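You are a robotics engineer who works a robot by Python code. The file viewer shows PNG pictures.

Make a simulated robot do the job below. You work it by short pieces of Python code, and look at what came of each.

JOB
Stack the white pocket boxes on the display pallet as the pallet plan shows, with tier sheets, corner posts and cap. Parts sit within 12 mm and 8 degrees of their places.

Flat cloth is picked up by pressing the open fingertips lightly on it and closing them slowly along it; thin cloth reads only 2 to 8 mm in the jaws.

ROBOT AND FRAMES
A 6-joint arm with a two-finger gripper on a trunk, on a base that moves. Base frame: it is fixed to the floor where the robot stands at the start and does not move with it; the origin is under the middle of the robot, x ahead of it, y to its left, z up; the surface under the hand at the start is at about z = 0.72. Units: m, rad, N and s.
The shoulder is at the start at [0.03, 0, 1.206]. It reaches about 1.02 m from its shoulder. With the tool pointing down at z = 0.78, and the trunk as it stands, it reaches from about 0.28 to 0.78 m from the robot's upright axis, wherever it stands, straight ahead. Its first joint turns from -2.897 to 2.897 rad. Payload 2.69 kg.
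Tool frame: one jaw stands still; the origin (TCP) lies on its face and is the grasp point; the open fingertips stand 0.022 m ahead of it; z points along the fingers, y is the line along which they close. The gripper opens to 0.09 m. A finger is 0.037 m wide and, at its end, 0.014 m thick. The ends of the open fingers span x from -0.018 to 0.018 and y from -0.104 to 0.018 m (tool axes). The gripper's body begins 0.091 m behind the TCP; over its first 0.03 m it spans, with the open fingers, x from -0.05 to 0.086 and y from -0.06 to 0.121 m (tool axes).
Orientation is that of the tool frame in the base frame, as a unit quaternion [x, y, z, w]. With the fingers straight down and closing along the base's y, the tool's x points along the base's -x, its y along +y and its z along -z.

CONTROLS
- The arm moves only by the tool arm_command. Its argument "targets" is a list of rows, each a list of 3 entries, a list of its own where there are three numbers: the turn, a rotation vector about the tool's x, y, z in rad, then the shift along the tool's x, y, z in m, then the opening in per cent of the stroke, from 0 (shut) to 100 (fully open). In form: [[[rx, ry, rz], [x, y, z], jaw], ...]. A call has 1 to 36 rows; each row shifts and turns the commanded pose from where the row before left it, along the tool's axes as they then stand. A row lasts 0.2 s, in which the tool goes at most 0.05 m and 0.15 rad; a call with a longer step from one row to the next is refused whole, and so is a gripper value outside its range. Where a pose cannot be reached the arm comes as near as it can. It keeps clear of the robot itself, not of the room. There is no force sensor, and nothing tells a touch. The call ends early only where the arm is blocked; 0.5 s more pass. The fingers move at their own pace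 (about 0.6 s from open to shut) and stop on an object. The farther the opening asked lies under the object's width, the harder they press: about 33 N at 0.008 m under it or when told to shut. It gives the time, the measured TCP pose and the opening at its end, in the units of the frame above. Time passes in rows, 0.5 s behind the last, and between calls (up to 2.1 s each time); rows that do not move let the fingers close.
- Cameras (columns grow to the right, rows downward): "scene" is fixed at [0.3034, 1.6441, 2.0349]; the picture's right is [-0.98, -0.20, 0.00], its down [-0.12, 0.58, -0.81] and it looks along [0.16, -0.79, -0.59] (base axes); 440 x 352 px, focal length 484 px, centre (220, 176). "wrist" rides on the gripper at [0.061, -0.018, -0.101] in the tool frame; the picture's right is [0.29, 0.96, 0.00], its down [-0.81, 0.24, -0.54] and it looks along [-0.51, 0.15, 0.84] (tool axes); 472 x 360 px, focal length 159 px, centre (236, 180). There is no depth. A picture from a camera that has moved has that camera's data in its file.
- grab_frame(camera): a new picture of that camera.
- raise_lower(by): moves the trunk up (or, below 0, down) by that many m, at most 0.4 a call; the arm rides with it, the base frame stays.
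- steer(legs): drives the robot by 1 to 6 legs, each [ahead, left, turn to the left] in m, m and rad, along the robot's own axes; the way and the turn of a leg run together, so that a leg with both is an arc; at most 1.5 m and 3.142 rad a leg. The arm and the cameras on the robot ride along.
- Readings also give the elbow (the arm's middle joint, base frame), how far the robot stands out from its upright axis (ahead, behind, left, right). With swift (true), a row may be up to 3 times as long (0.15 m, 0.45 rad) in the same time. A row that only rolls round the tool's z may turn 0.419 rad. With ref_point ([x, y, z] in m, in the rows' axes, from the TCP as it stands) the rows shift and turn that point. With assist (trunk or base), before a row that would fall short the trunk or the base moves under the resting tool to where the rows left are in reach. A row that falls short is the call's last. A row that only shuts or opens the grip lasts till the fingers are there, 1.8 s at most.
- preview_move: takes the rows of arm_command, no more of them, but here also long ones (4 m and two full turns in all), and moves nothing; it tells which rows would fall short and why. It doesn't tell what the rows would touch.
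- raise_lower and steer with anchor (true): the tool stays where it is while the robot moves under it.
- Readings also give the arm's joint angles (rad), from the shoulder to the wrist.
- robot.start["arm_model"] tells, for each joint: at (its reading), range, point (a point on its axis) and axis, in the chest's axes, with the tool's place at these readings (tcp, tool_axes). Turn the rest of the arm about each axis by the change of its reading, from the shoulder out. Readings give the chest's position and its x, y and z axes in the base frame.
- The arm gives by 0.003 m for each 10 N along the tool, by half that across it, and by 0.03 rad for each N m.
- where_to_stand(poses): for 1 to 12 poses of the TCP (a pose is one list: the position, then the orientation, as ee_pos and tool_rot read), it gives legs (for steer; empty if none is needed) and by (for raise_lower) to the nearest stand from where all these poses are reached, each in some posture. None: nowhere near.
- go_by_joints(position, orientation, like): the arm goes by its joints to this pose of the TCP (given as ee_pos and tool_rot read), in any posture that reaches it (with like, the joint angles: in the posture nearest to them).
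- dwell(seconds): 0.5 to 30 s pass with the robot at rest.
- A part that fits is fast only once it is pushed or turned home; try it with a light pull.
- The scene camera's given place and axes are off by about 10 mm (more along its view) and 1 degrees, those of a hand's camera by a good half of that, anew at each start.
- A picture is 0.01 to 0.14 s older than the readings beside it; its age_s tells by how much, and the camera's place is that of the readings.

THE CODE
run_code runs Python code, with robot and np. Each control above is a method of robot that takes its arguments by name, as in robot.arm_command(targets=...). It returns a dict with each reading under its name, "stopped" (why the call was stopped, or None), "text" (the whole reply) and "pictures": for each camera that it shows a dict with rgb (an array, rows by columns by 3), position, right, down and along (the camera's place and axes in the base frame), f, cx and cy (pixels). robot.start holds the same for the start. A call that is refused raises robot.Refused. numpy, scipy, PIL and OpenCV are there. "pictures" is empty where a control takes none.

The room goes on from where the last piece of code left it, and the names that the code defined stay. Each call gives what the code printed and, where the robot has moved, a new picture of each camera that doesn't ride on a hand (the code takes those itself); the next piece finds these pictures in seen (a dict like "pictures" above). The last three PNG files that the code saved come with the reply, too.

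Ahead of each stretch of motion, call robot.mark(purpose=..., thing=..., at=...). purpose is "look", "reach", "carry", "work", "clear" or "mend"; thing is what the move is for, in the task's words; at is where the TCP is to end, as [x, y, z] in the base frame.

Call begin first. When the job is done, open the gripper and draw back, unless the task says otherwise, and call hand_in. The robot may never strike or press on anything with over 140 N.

Request:
begin()

```text
The code runs in /workdir/runs/start0.
time: 0.0
ee_pos: [0.4633, 0.1004, 1.2154]
tool_rot: [0.0, 1.0, 0.0, -0.001]
width: 0.0901
joint angles: [-0.23, 0.138, 0.0, 1.937, 0.0, 1.065, 0.23]
elbow: [0.1248, 0.0215, 1.6056]
trunk travel left (down, up): [-0.275, 0.265]
robot x, y, heading: [0.0007, 0.0003, -0.0]
stands out: [0.526, 0.27, 0.27, 0.27]
chest position: [0.0017, 0.0005, 1.2058]
chest axes: [[1.0, 0.0, -0.0022], [0.0, 1.0, -0.0004], [0.0022, 0.0004, 1.0]]
at 0 s; pictures: scene
```

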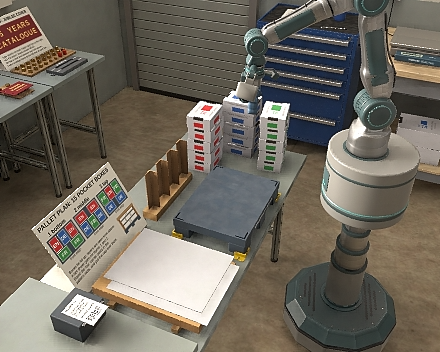

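```python
from PIL import Image
import json
print({k:v for k,v in robot.start.items() if k not in ('pictures',)})
def save(p,name,s=2):
    im=Image.fromarray(p['rgb']); im=im.resize((im.width*s,im.height*s),Image.LANCZOS); im.save(name)
r=robot.grab_frame(camera='scene'); ps=r['pictures']['scene']; save(ps,'s.png',3)
r=robot.grab_frame(camera='wrist'); pw=r['pictures']['wrist']; save(pw,'w.png',3)
print({k:v for k,v in pw.items() if k!='rgb'})
print({k:v for k,v in ps.items() if k!='rgb'})
```

```text
{'stopped': None, 'text': 'time: 0.0\nee_pos: [0.4633, 0.1004, 1.2154]\ntool_rot: [0.0, 1.0, 0.0, -0.001]\nwidth: 0.0901\njoint angles: [-0.23, 0.138, 0.0, 1.937, 0.0, 1.065, 0.23]\nelbow: [0.1248, 0.0215, 1.6056]\ntrunk travel left (down, up): [-0.275, 0.265]\nrobot x, y, heading: [0.0007, 0.0003, -0.0]\nstands out: [0.526, 0.27, 0.27, 0.27]\nchest position: [0.0017, 0.0005, 1.2058]\nchest axes: [[1.0, 0.0, -0.0022], [0.0, 1.0, -0.0004], [0.0022, 0.0004, 1.0]]', 'time': 0.0, 'ee_pos': [0.4633, 0.1004, 1.2154], 'tool_rot': [0.0, 1.0, 0.0, -0.001], 'width': 0.0901, 'joint angles': [-0.23, 0.138, 0.0, 1.937, 0.0, 1.065, 0.23], 'elbow': [0.1248, 0.0215, 1.6056], 'trunk travel left (down, up)': [-0.275, 0.265], 'robot x, y, heading': [0.0007, 0.0003, -0.0], 'stands out': [0.526, 0.27, 0.27, 0.27], 'chest position': [0.0017, 0.0005, 1.2058], 'chest axes': [[1.0, 0.0, -0.0022], [0.0, 1.0, -0.0004], [0.0022, 0.0004, 1.0]], 'arm_model': {'at': [-0.23021, 0.1384, 0.0, 1.93819, -0.00035, 1.06395, 0.23038], 'range': [[-2.86234, 2.86234], [-1.46608, 2.05949], [0.0, 0.0], [0.03491, 2.56563], [-2.86234, 2.86234], [-2.00713, 2.00713], [-3.00197, 3.00197]], 'point': [[0.0277, -0.0004, -0.1724], [0.0274, -0.0005, 0.0007], [0.0434, 0.0033, 0.1213], [0.1191, 0.0211, 0.3972], [0.2398, 0.0493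, 0.374], [0.457, 0.1002, 0.2512], [0.4572, 0.1002, 0.1812]], 'axis': [[0.0022, 0.0004, -1.0], [-0.2281, 0.9736, -0.0001], [0.0, 0.0, 0.0], [-0.2281, 0.9736, -0.0001], [0.8528, 0.1998, -0.4825], [-0.2283, 0.9736, -0.0005], [0.0034, 0.0003, -1.0]], 'slides': [False, False, False, False, False, False, False], 'tcp': [0.4578, 0.1003, 0.0132], 'tool_axes': [[-1.0, 0.0, -0.0034], [0.0, 1.0, 0.0003], [0.0034, 0.0003, -1.0]]}}
{'position': array([0.4011, 0.0818, 1.3158]), 'right': array([-2.893e-01,  9.573e-01, -5.000e-04]), 'down': array([0.8082, 0.2445, 0.5358]), 'along': array([ 0.5129,  0.1546, -0.8443]), 'f': 158.7, 'cx': 236.0, 'cy': 180.0, 'age_s': 0.044}
{'position': array([0.3034, 1.6441, 2.0349]), 'right': array([-0.9806, -0.1961,  0.    ]), 'down': array([-0.1152,  0.5761, -0.8092]), 'along': array([ 0.1586, -0.7935, -0.5875]), 'f': 483.6, 'cx': 220.0, 'cy': 176.0, 'age_s': 0.091}
at 0 s; pictures: s.png, w.png
```

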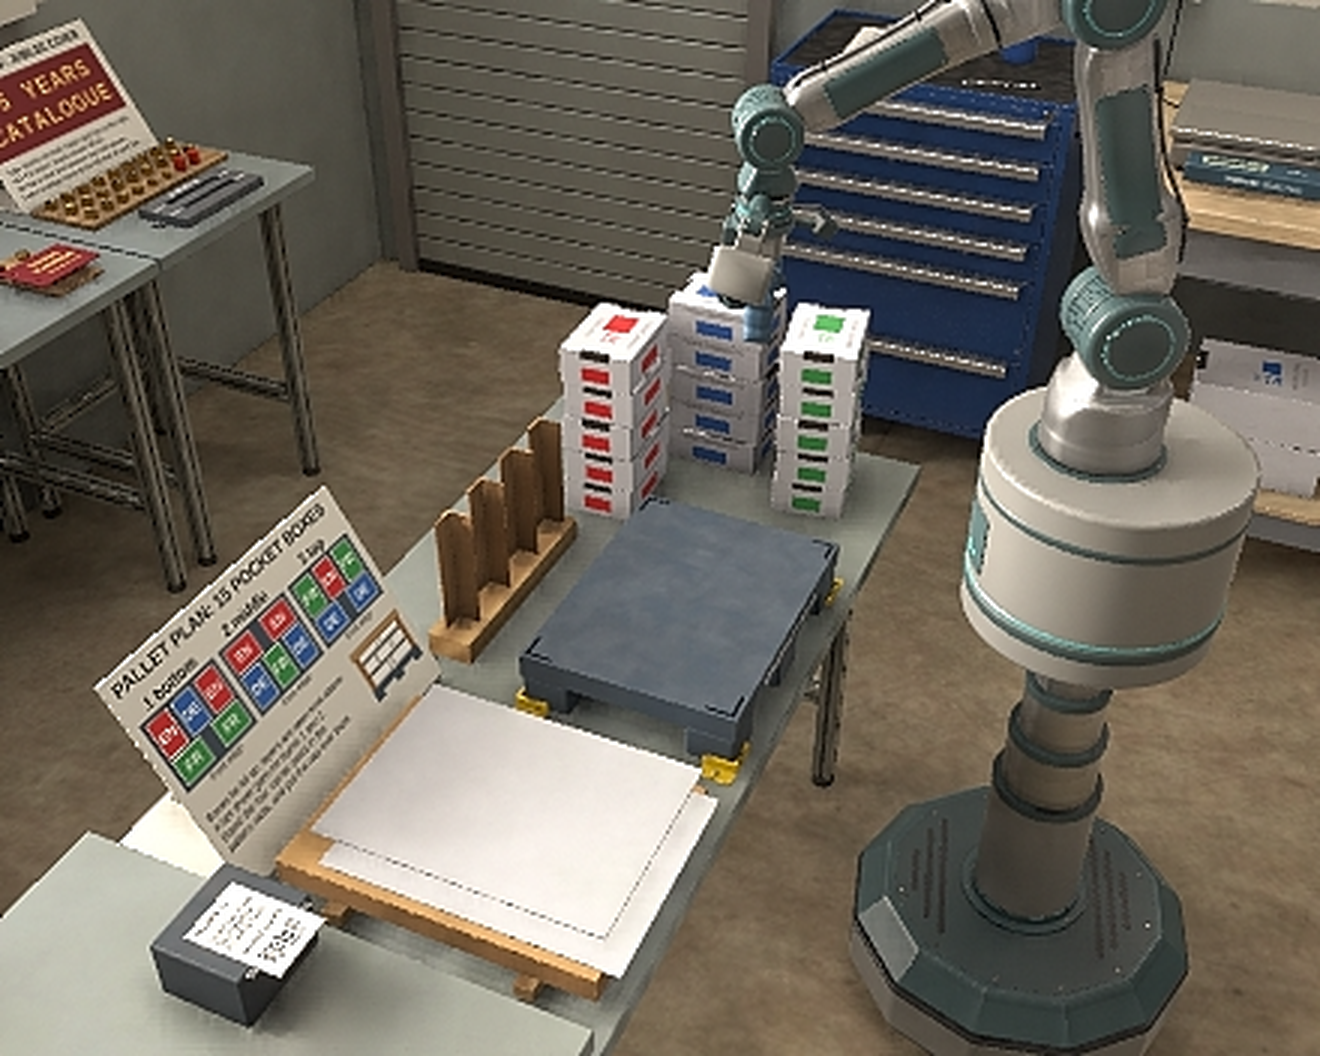

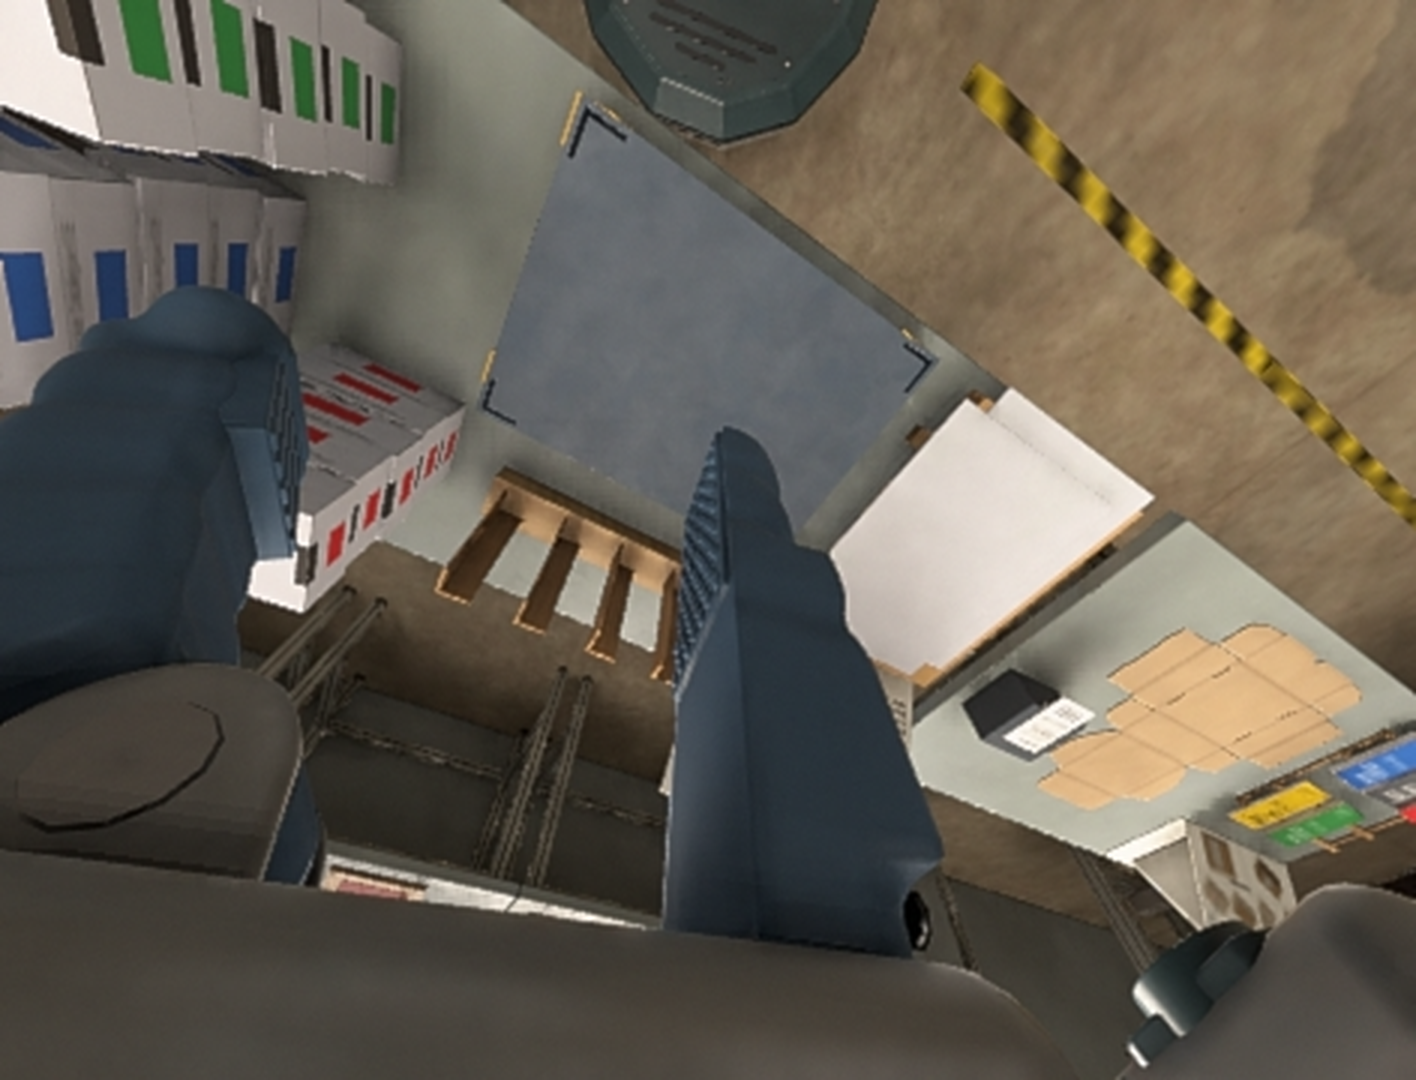

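```python
import cv2
def avg(cam,n=8):
    a=None
    for i in range(n):
        p=robot.grab_frame(camera=cam)['pictures'][cam]
        a=p['rgb'].astype(float) if a is None else a+p['rgb']
    q=dict(p); q['rgb']=np.clip(a/n+.5,0,255).astype(np.uint8); return q
S0=avg('scene',12); W0=avg('wrist',8)
def crop(p,x0,y0,x1,y1,name,s=None):
    if s is None: s=max(1,int(1200/max(x1-x0,y1-y0)))
    im=Image.fromarray(p['rgb'][y0:y1,x0:x1]).resize(((x1-x0)*s,(y1-y0)*s),Image.BICUBIC); im.save(name); return s
src=np.float32([[31,228],[108.5,162],[147,224],[78,294]])
dst=np.float32([[0,0],[1200,0],[1200,900],[0,900]])
H=cv2.getPerspectiveTransform(src,dst)
Image.fromarray(cv2.warpPerspective(S0['rgb'],H,(1200,900),flags=cv2.INTER_CUBIC)).save('a.png')
print(crop(S0,170,80,300,190,'b.png'))
print(crop(S0,80,130,290,340,'c.png',6))
```

```text
9
6
at 0 s; pictures: a.png, b.png, c.png
```

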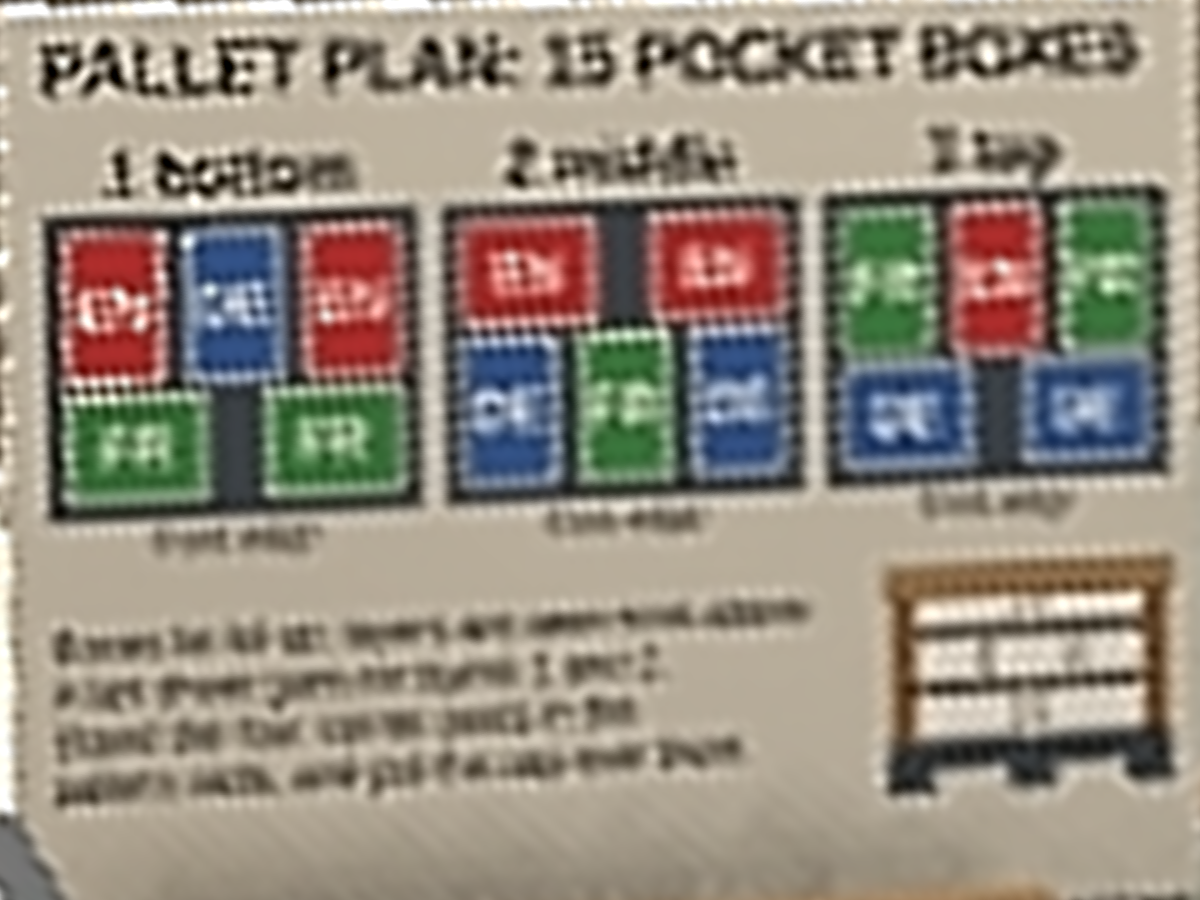

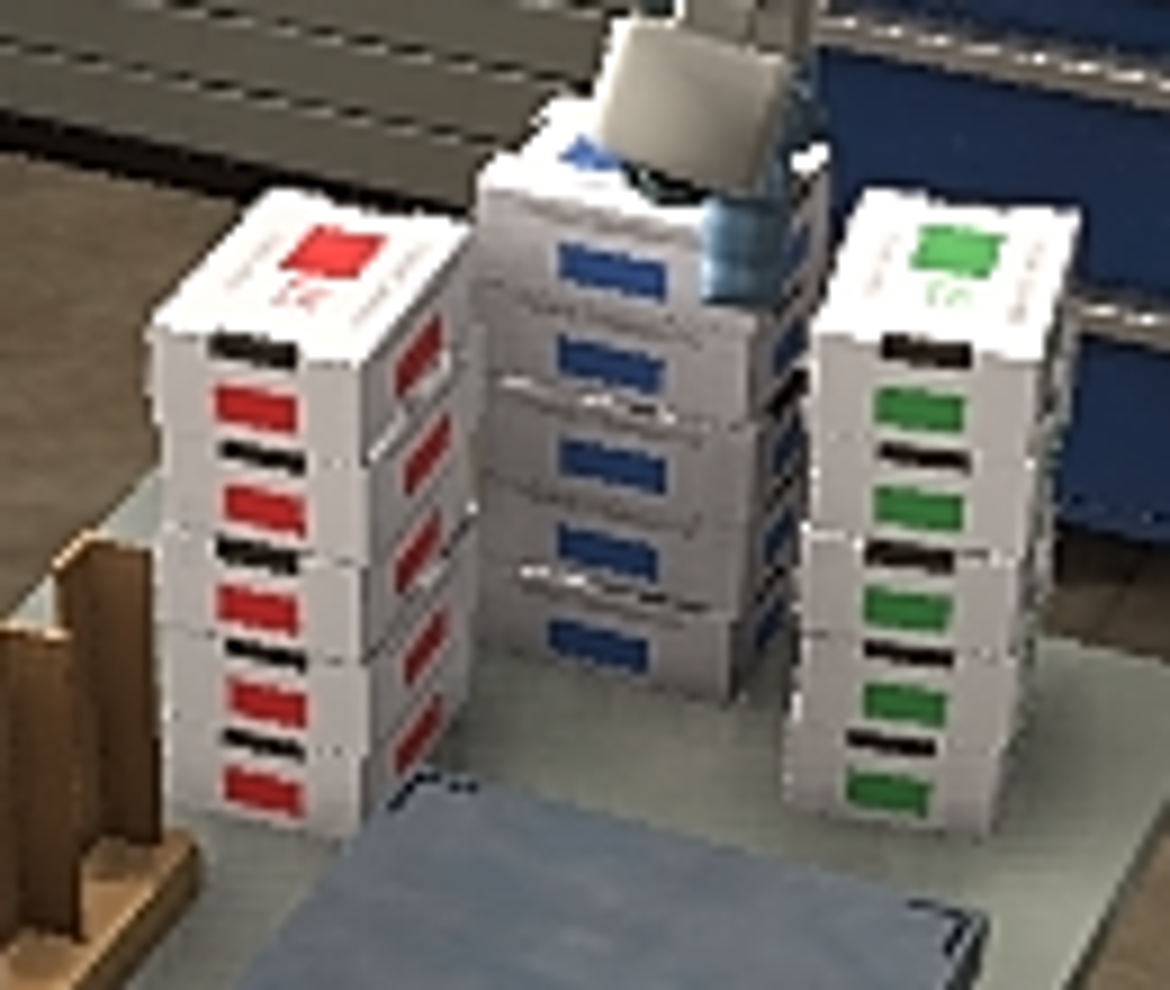

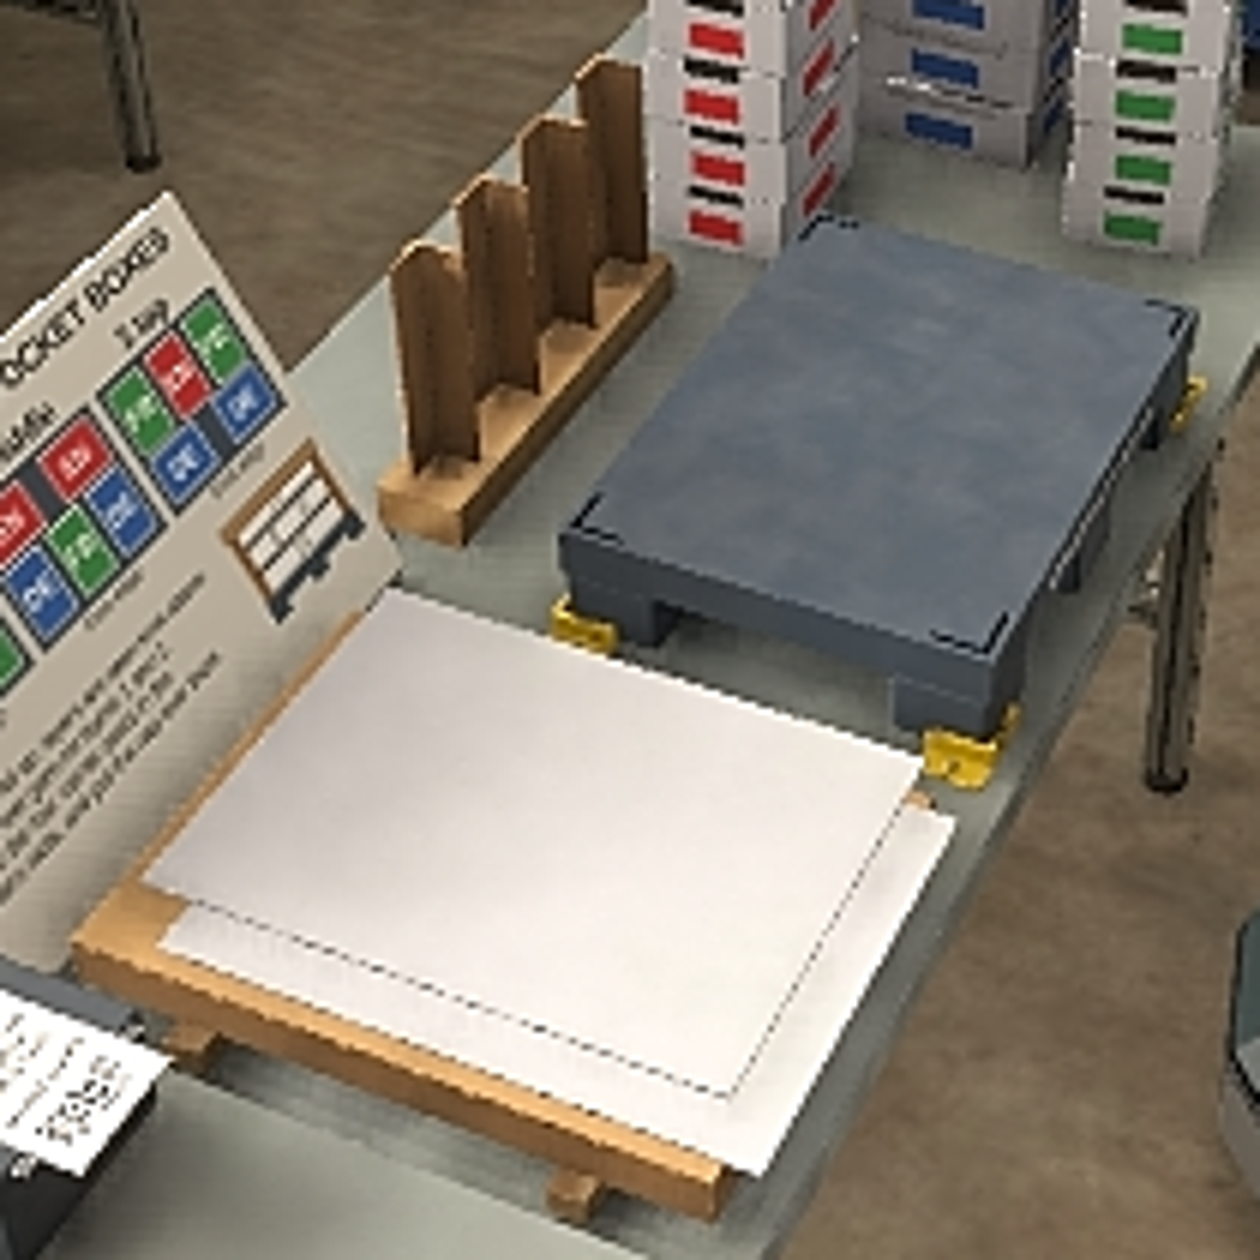

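```python
from PIL import ImageDraw
def gcrop(p,x0,y0,x1,y1,name,s=None,step=10,pts=None,lines=None,gain=1.0):
    # pixel coords: continuous, pixel i spans i..i+1
    if s is None: s=max(1,int(1300/max(x1-x0,y1-y0)))
    a=np.clip(p['rgb'][y0:y1,x0:x1].astype(float)*gain,0,255).astype(np.uint8)
    im=Image.fromarray(a).resize(((x1-x0)*s,(y1-y0)*s),Image.BICUBIC)
    d=ImageDraw.Draw(im)
    for x in range(-(-x0//step)*step,x1,step):
        d.line([((x-x0)*s,0),((x-x0)*s,8)],fill=(255,255,0)); d.text(((x-x0)*s+2,8),str(x),fill=(255,255,0))
    for y in range(-(-y0//step)*step,y1,step):
        d.line([(0,(y-y0)*s),(8,(y-y0)*s)],fill=(255,255,0)); d.text((10,(y-y0)*s-4),str(y),fill=(255,255,0))
    if pts is not None:
        for u,v in pts:
            X,Y=(u-x0)*s,(v-y0)*s; d.line([(X-5,Y),(X+5,Y)],fill=(255,0,255)); d.line([(X,Y-5),(X,Y+5)],fill=(255,0,255))
    if lines is not None:
        for (u,v),(u2,v2) in lines:
            d.line([((u-x0)*s,(v-y0)*s),((u2-x0)*s,(v2-y0)*s)],fill=(255,0,255))
    im.save(name); return s
def ray(p,u,v):
    d=np.array(p['along'])+np.array(p['right'])*(u-p['cx'])/p['f']+np.array(p['down'])*(v-p['cy'])/p['f']
    return np.array(p['position']),d/np.linalg.norm(d)
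def onz(p,u,v,z):
    o,d=ray(p,u,v); return o+d*(z-o[2])/d[2]
def proj(p,X):
    X=np.asarray(X,float)-p['position']; z=X@p['along']
    return np.stack([p['cx']+p['f']*(X@p['right'])/z,p['cy']+p['f']*(X@p['down'])/z],-1)
def tri(*obs):
    A=np.zeros((3,3));b=np.zeros(3)
    for p,u,v in obs:
        o,d=ray(p,u,v);M=np.eye(3)-np.outer(d,d);A+=M;b+=M@o
    X=np.linalg.solve(A,b)
    return X,[float(np.linalg.norm(proj(p,X)-[u,v])) for p,u,v in obs]
np.set_printoptions(precision=4,suppress=True)
print(gcrop(W0,140,10,330,200,'a.png',7))
print(gcrop(W0,0,0,180,220,'b.png',6))
print(gcrop(W0,260,100,420,260,'c.png',8))
```

```text
7
6
8
at 0 s; pictures: a.png, b.png, c.png
```

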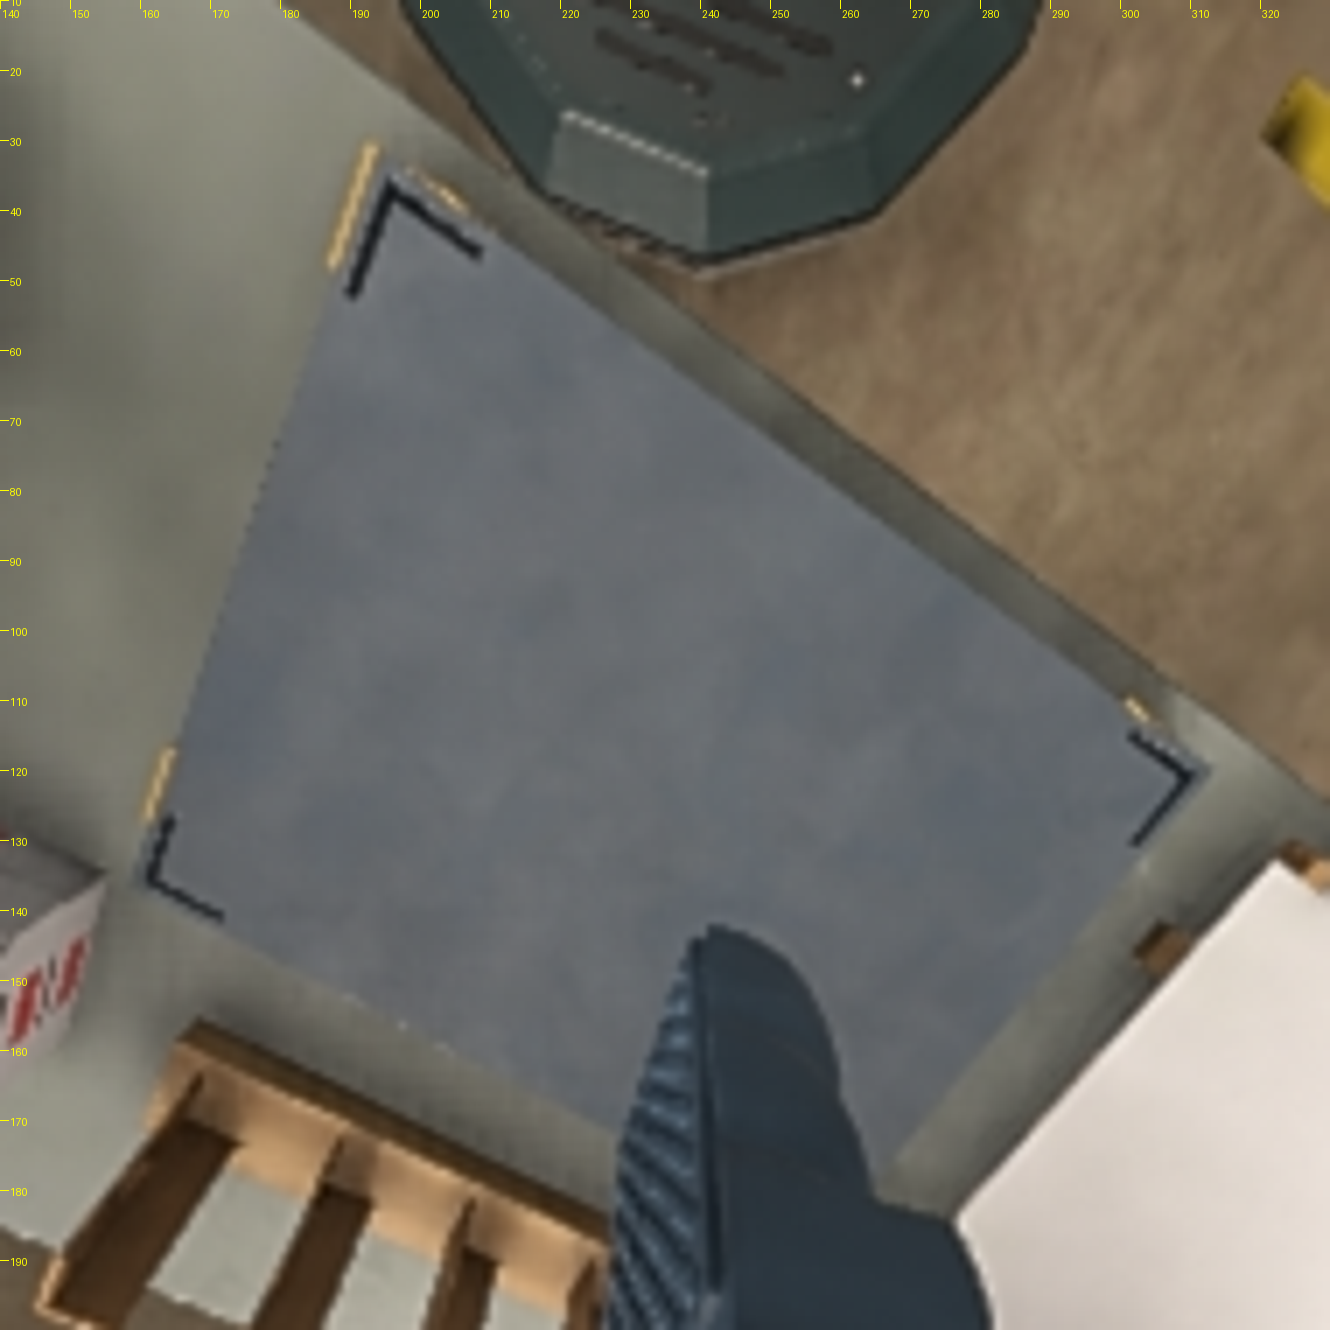

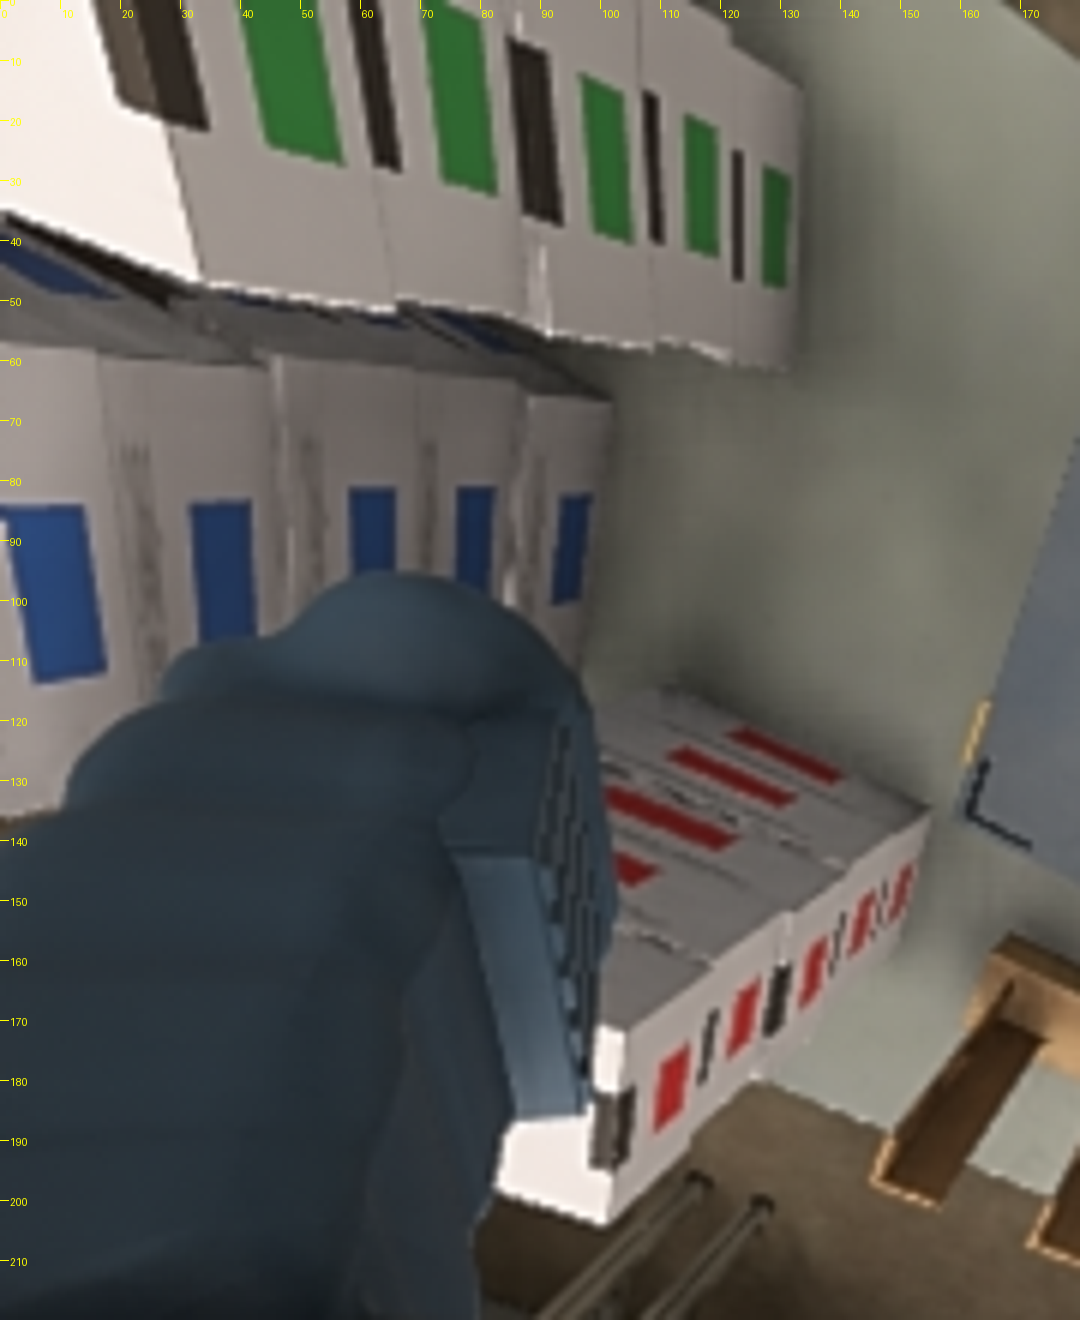

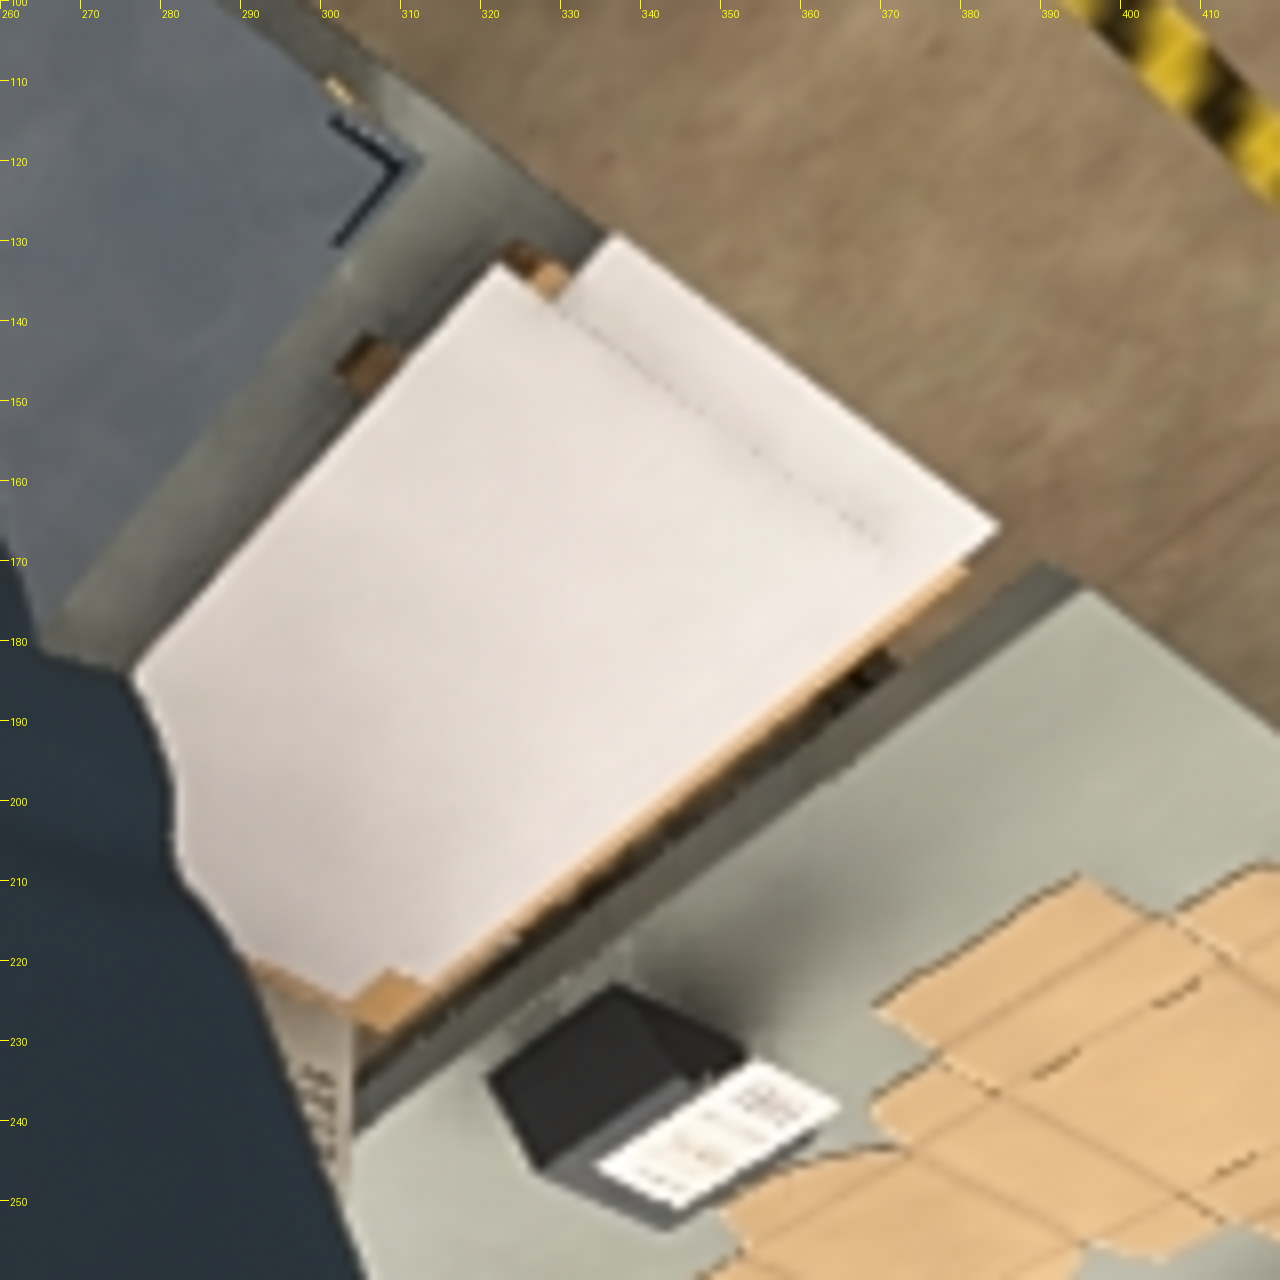

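```python
print(gcrop(S0,165,155,290,270,'a.png',11))
print(gcrop(S0,85,215,250,345,'b.png',8))
print(gcrop(S0,135,85,295,230,'c.png',9))
```

```text
11
8
9
at 0 s; pictures: a.png, b.png, c.png
```

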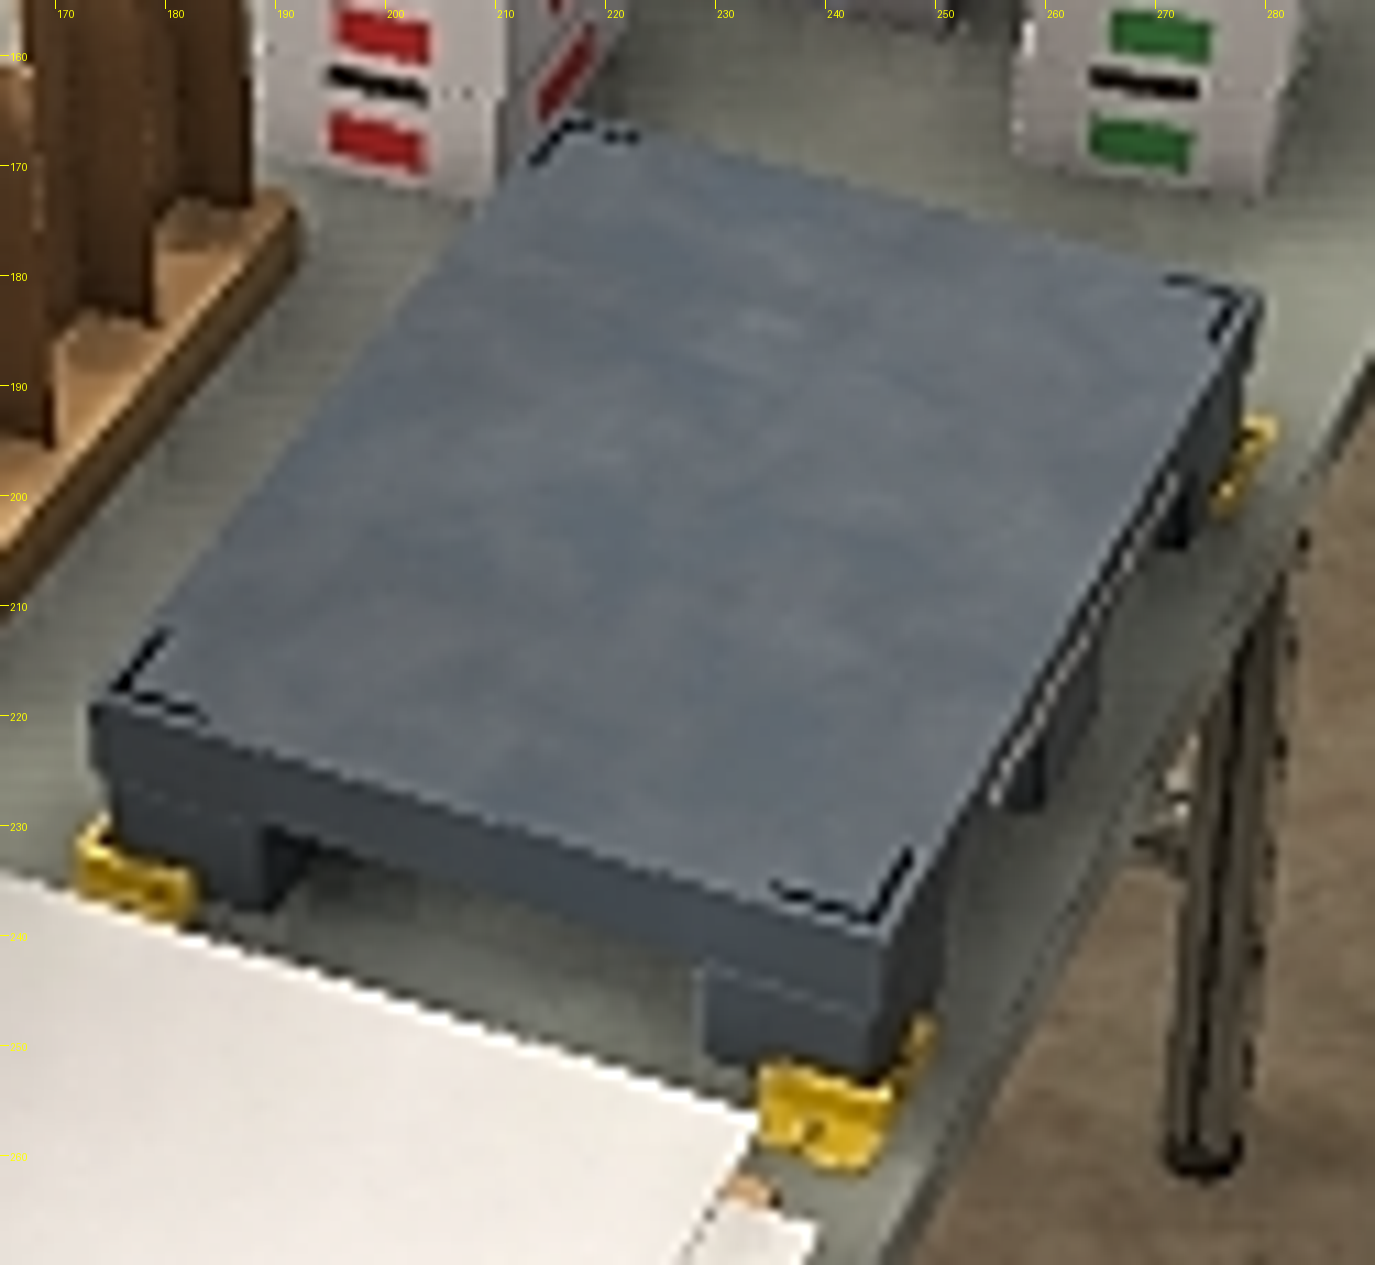

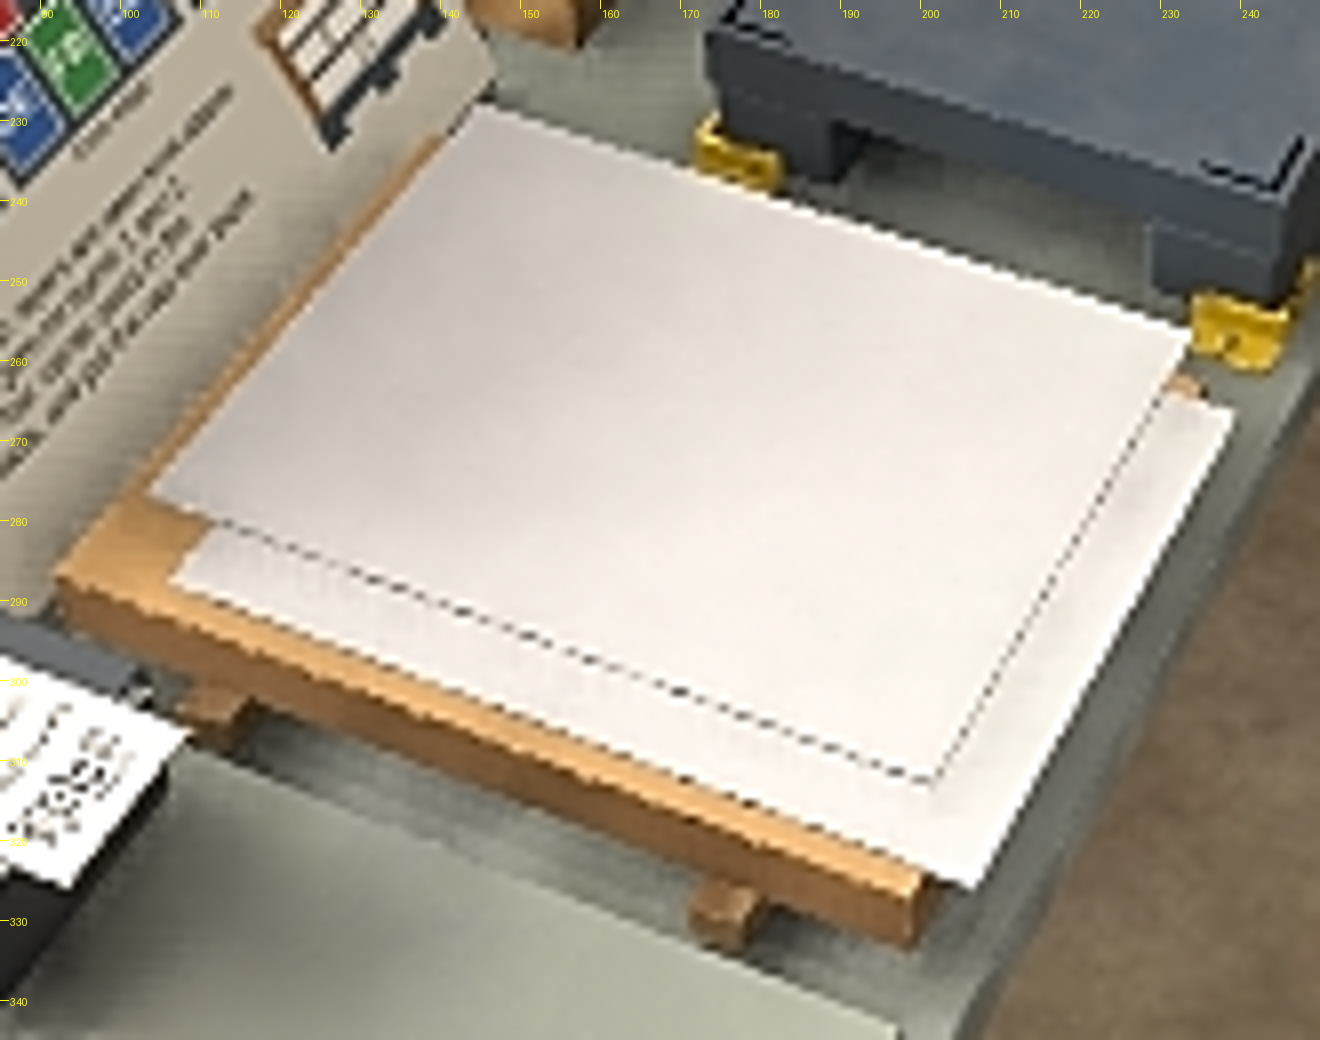

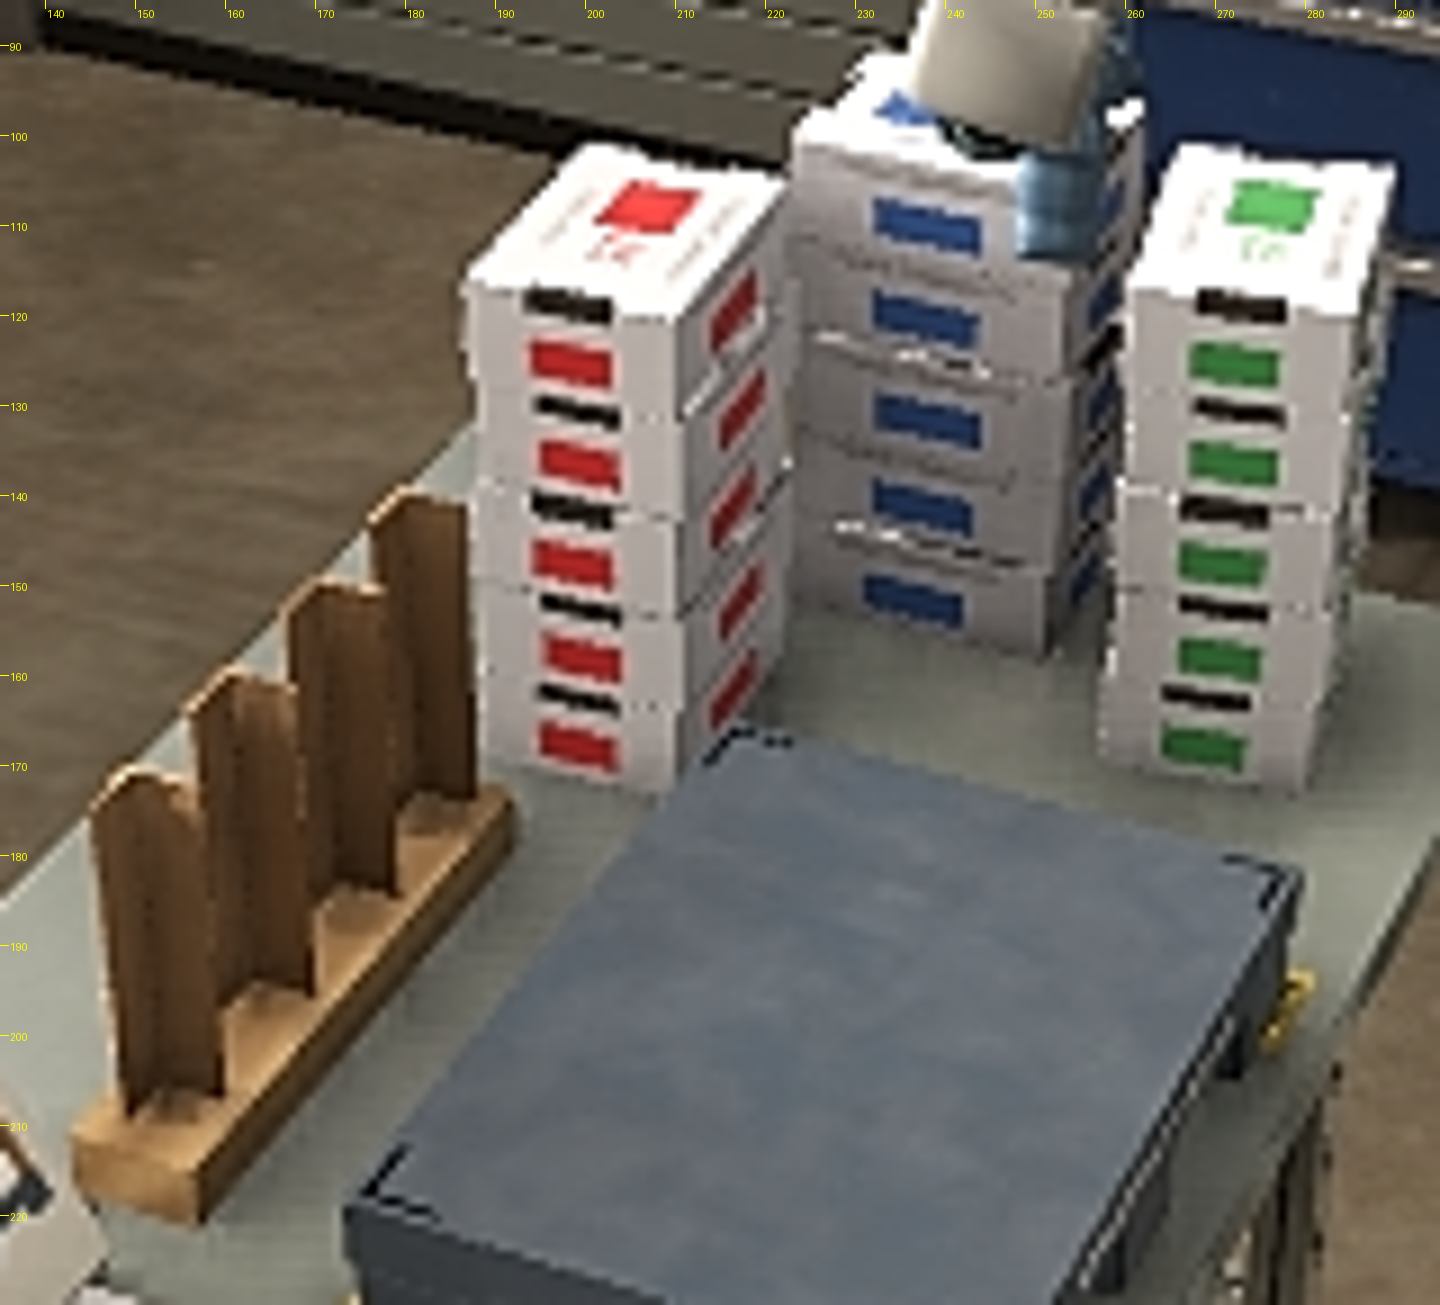

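```python
def sa(x,y): return (165+x/11,155+y/11)
def sb(x,y): return (85+x/8,215+y/8)
def sc(x,y): return (135+x/9,85+y/9)
def wa(x,y): return (140+x/7,10+y/7)
def wb(x,y): return (x/6,y/6)
def wc(x,y): return (260+x/8,100+y/8)
C0={
'slotNR':(sa(1237,293),wa(391,192)),
'slotNL':(sa(872,917),wa(1189,775)),
'slotFR':(sa(568,124),wa(150,878)),
'sh1_NR':(sb(1193,332),wc(499,263)),
'sh2_NR':(sb(1235,411),wc(618,232)),
'sh2_NL':(sb(974,887),wc(1000,526)),
'sh1_NL':(sb(932,784),wc(888,549)),
'sh2_FL':(sb(168,580),wc(390,969)),
'cap_FL':(sb(55,572),wc(385,1033)),
'cap_NL':(sb(917,899),wc(969,571)),
'red_topNL':(sc(674,317),wb(626,1030)),
'red_topFL':(sc(465,278),wb(609,1224)),
'grn_topFL':(sc(1130,283),wb(204,283)),
'grn_botFL':(sc(1097,757),wb(792,370)),
'grn_botNL':(sc(1302,790),wb(803,87)),
'blu_botNL':(sc(1048,655),wb(613,402)),
'red_botNL':(sc(670,795),wb(932,807)),
'post1':(sc(404,488),wb(877,1181)),
'lab1':(sb(192,733),wc(757,1058)),
'lab2':(sb(68,887),wc(843,1106)),
}
for k,(s,w) in C0.items():
    X,e=tri((S0,*s),(W0,*w)); print(k,X,np.round(e,1))
```

```text
slotNR [ 0.3675 -0.033   0.8042] [ 4.9 10.9]
slotNL [0.456  0.3374 0.794 ] [4.6 5.9]
slotFR [ 0.6549 -0.1239  0.7683] [4.4 5.7]
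sh1_NR [0.4808 0.4124 0.7684] [4.7 5.3]
sh2_NR [0.4546 0.4542 0.7669] [4.7 5.4]
sh2_NL [0.5179 0.7216 0.7641] [4.  3.4]
sh1_NL [0.5446 0.678  0.7649] [4.  3.5]
sh2_FL [0.8985 0.6225 0.7389] [3.5 2.3]
cap_FL [0.9416 0.6387 0.7521] [3.5 2.3]
cap_NL [0.5413 0.7294 0.7611] [3.3 2.7]
red_topNL [ 0.7089 -0.1965  0.9595] [3.3 6. ]
red_topFL [ 0.8251 -0.2167  0.9608] [2.3 4.1]
grn_topFL [ 0.4753 -0.242   0.988 ] [ 5.  16.4]
grn_botFL [ 0.4749 -0.2365  0.7089] [5.3 9.6]
grn_botNL [ 0.3656 -0.2115  0.7281] [ 5.5 13.5]
blu_botNL [ 0.5163 -0.3332  0.7023] [4.9 8.7]
red_botNL [ 0.6992 -0.1811  0.68  ] [4.9 5.7]
post1 [ 0.8308 -0.1217  0.8911] [3.1 4.3]
lab1 [0.8168 0.7682 0.837 ] [3.2 2.1]
lab2 [0.8358 0.8434 0.8376] [3.  1.9]
at 0 s; pictures: none, as the robot has not moved
```

```python
print(gcrop(W0,0,0,110,75,'a.png',13,gain=1.6))
print(gcrop(W0,80,140,160,210,'b.png',15,gain=1.4))
print(gcrop(S0,180,85,295,135,'c.png',12,gain=0.9))
```

```text
13
15
12
at 0 s; pictures: a.png, b.png, c.png
```

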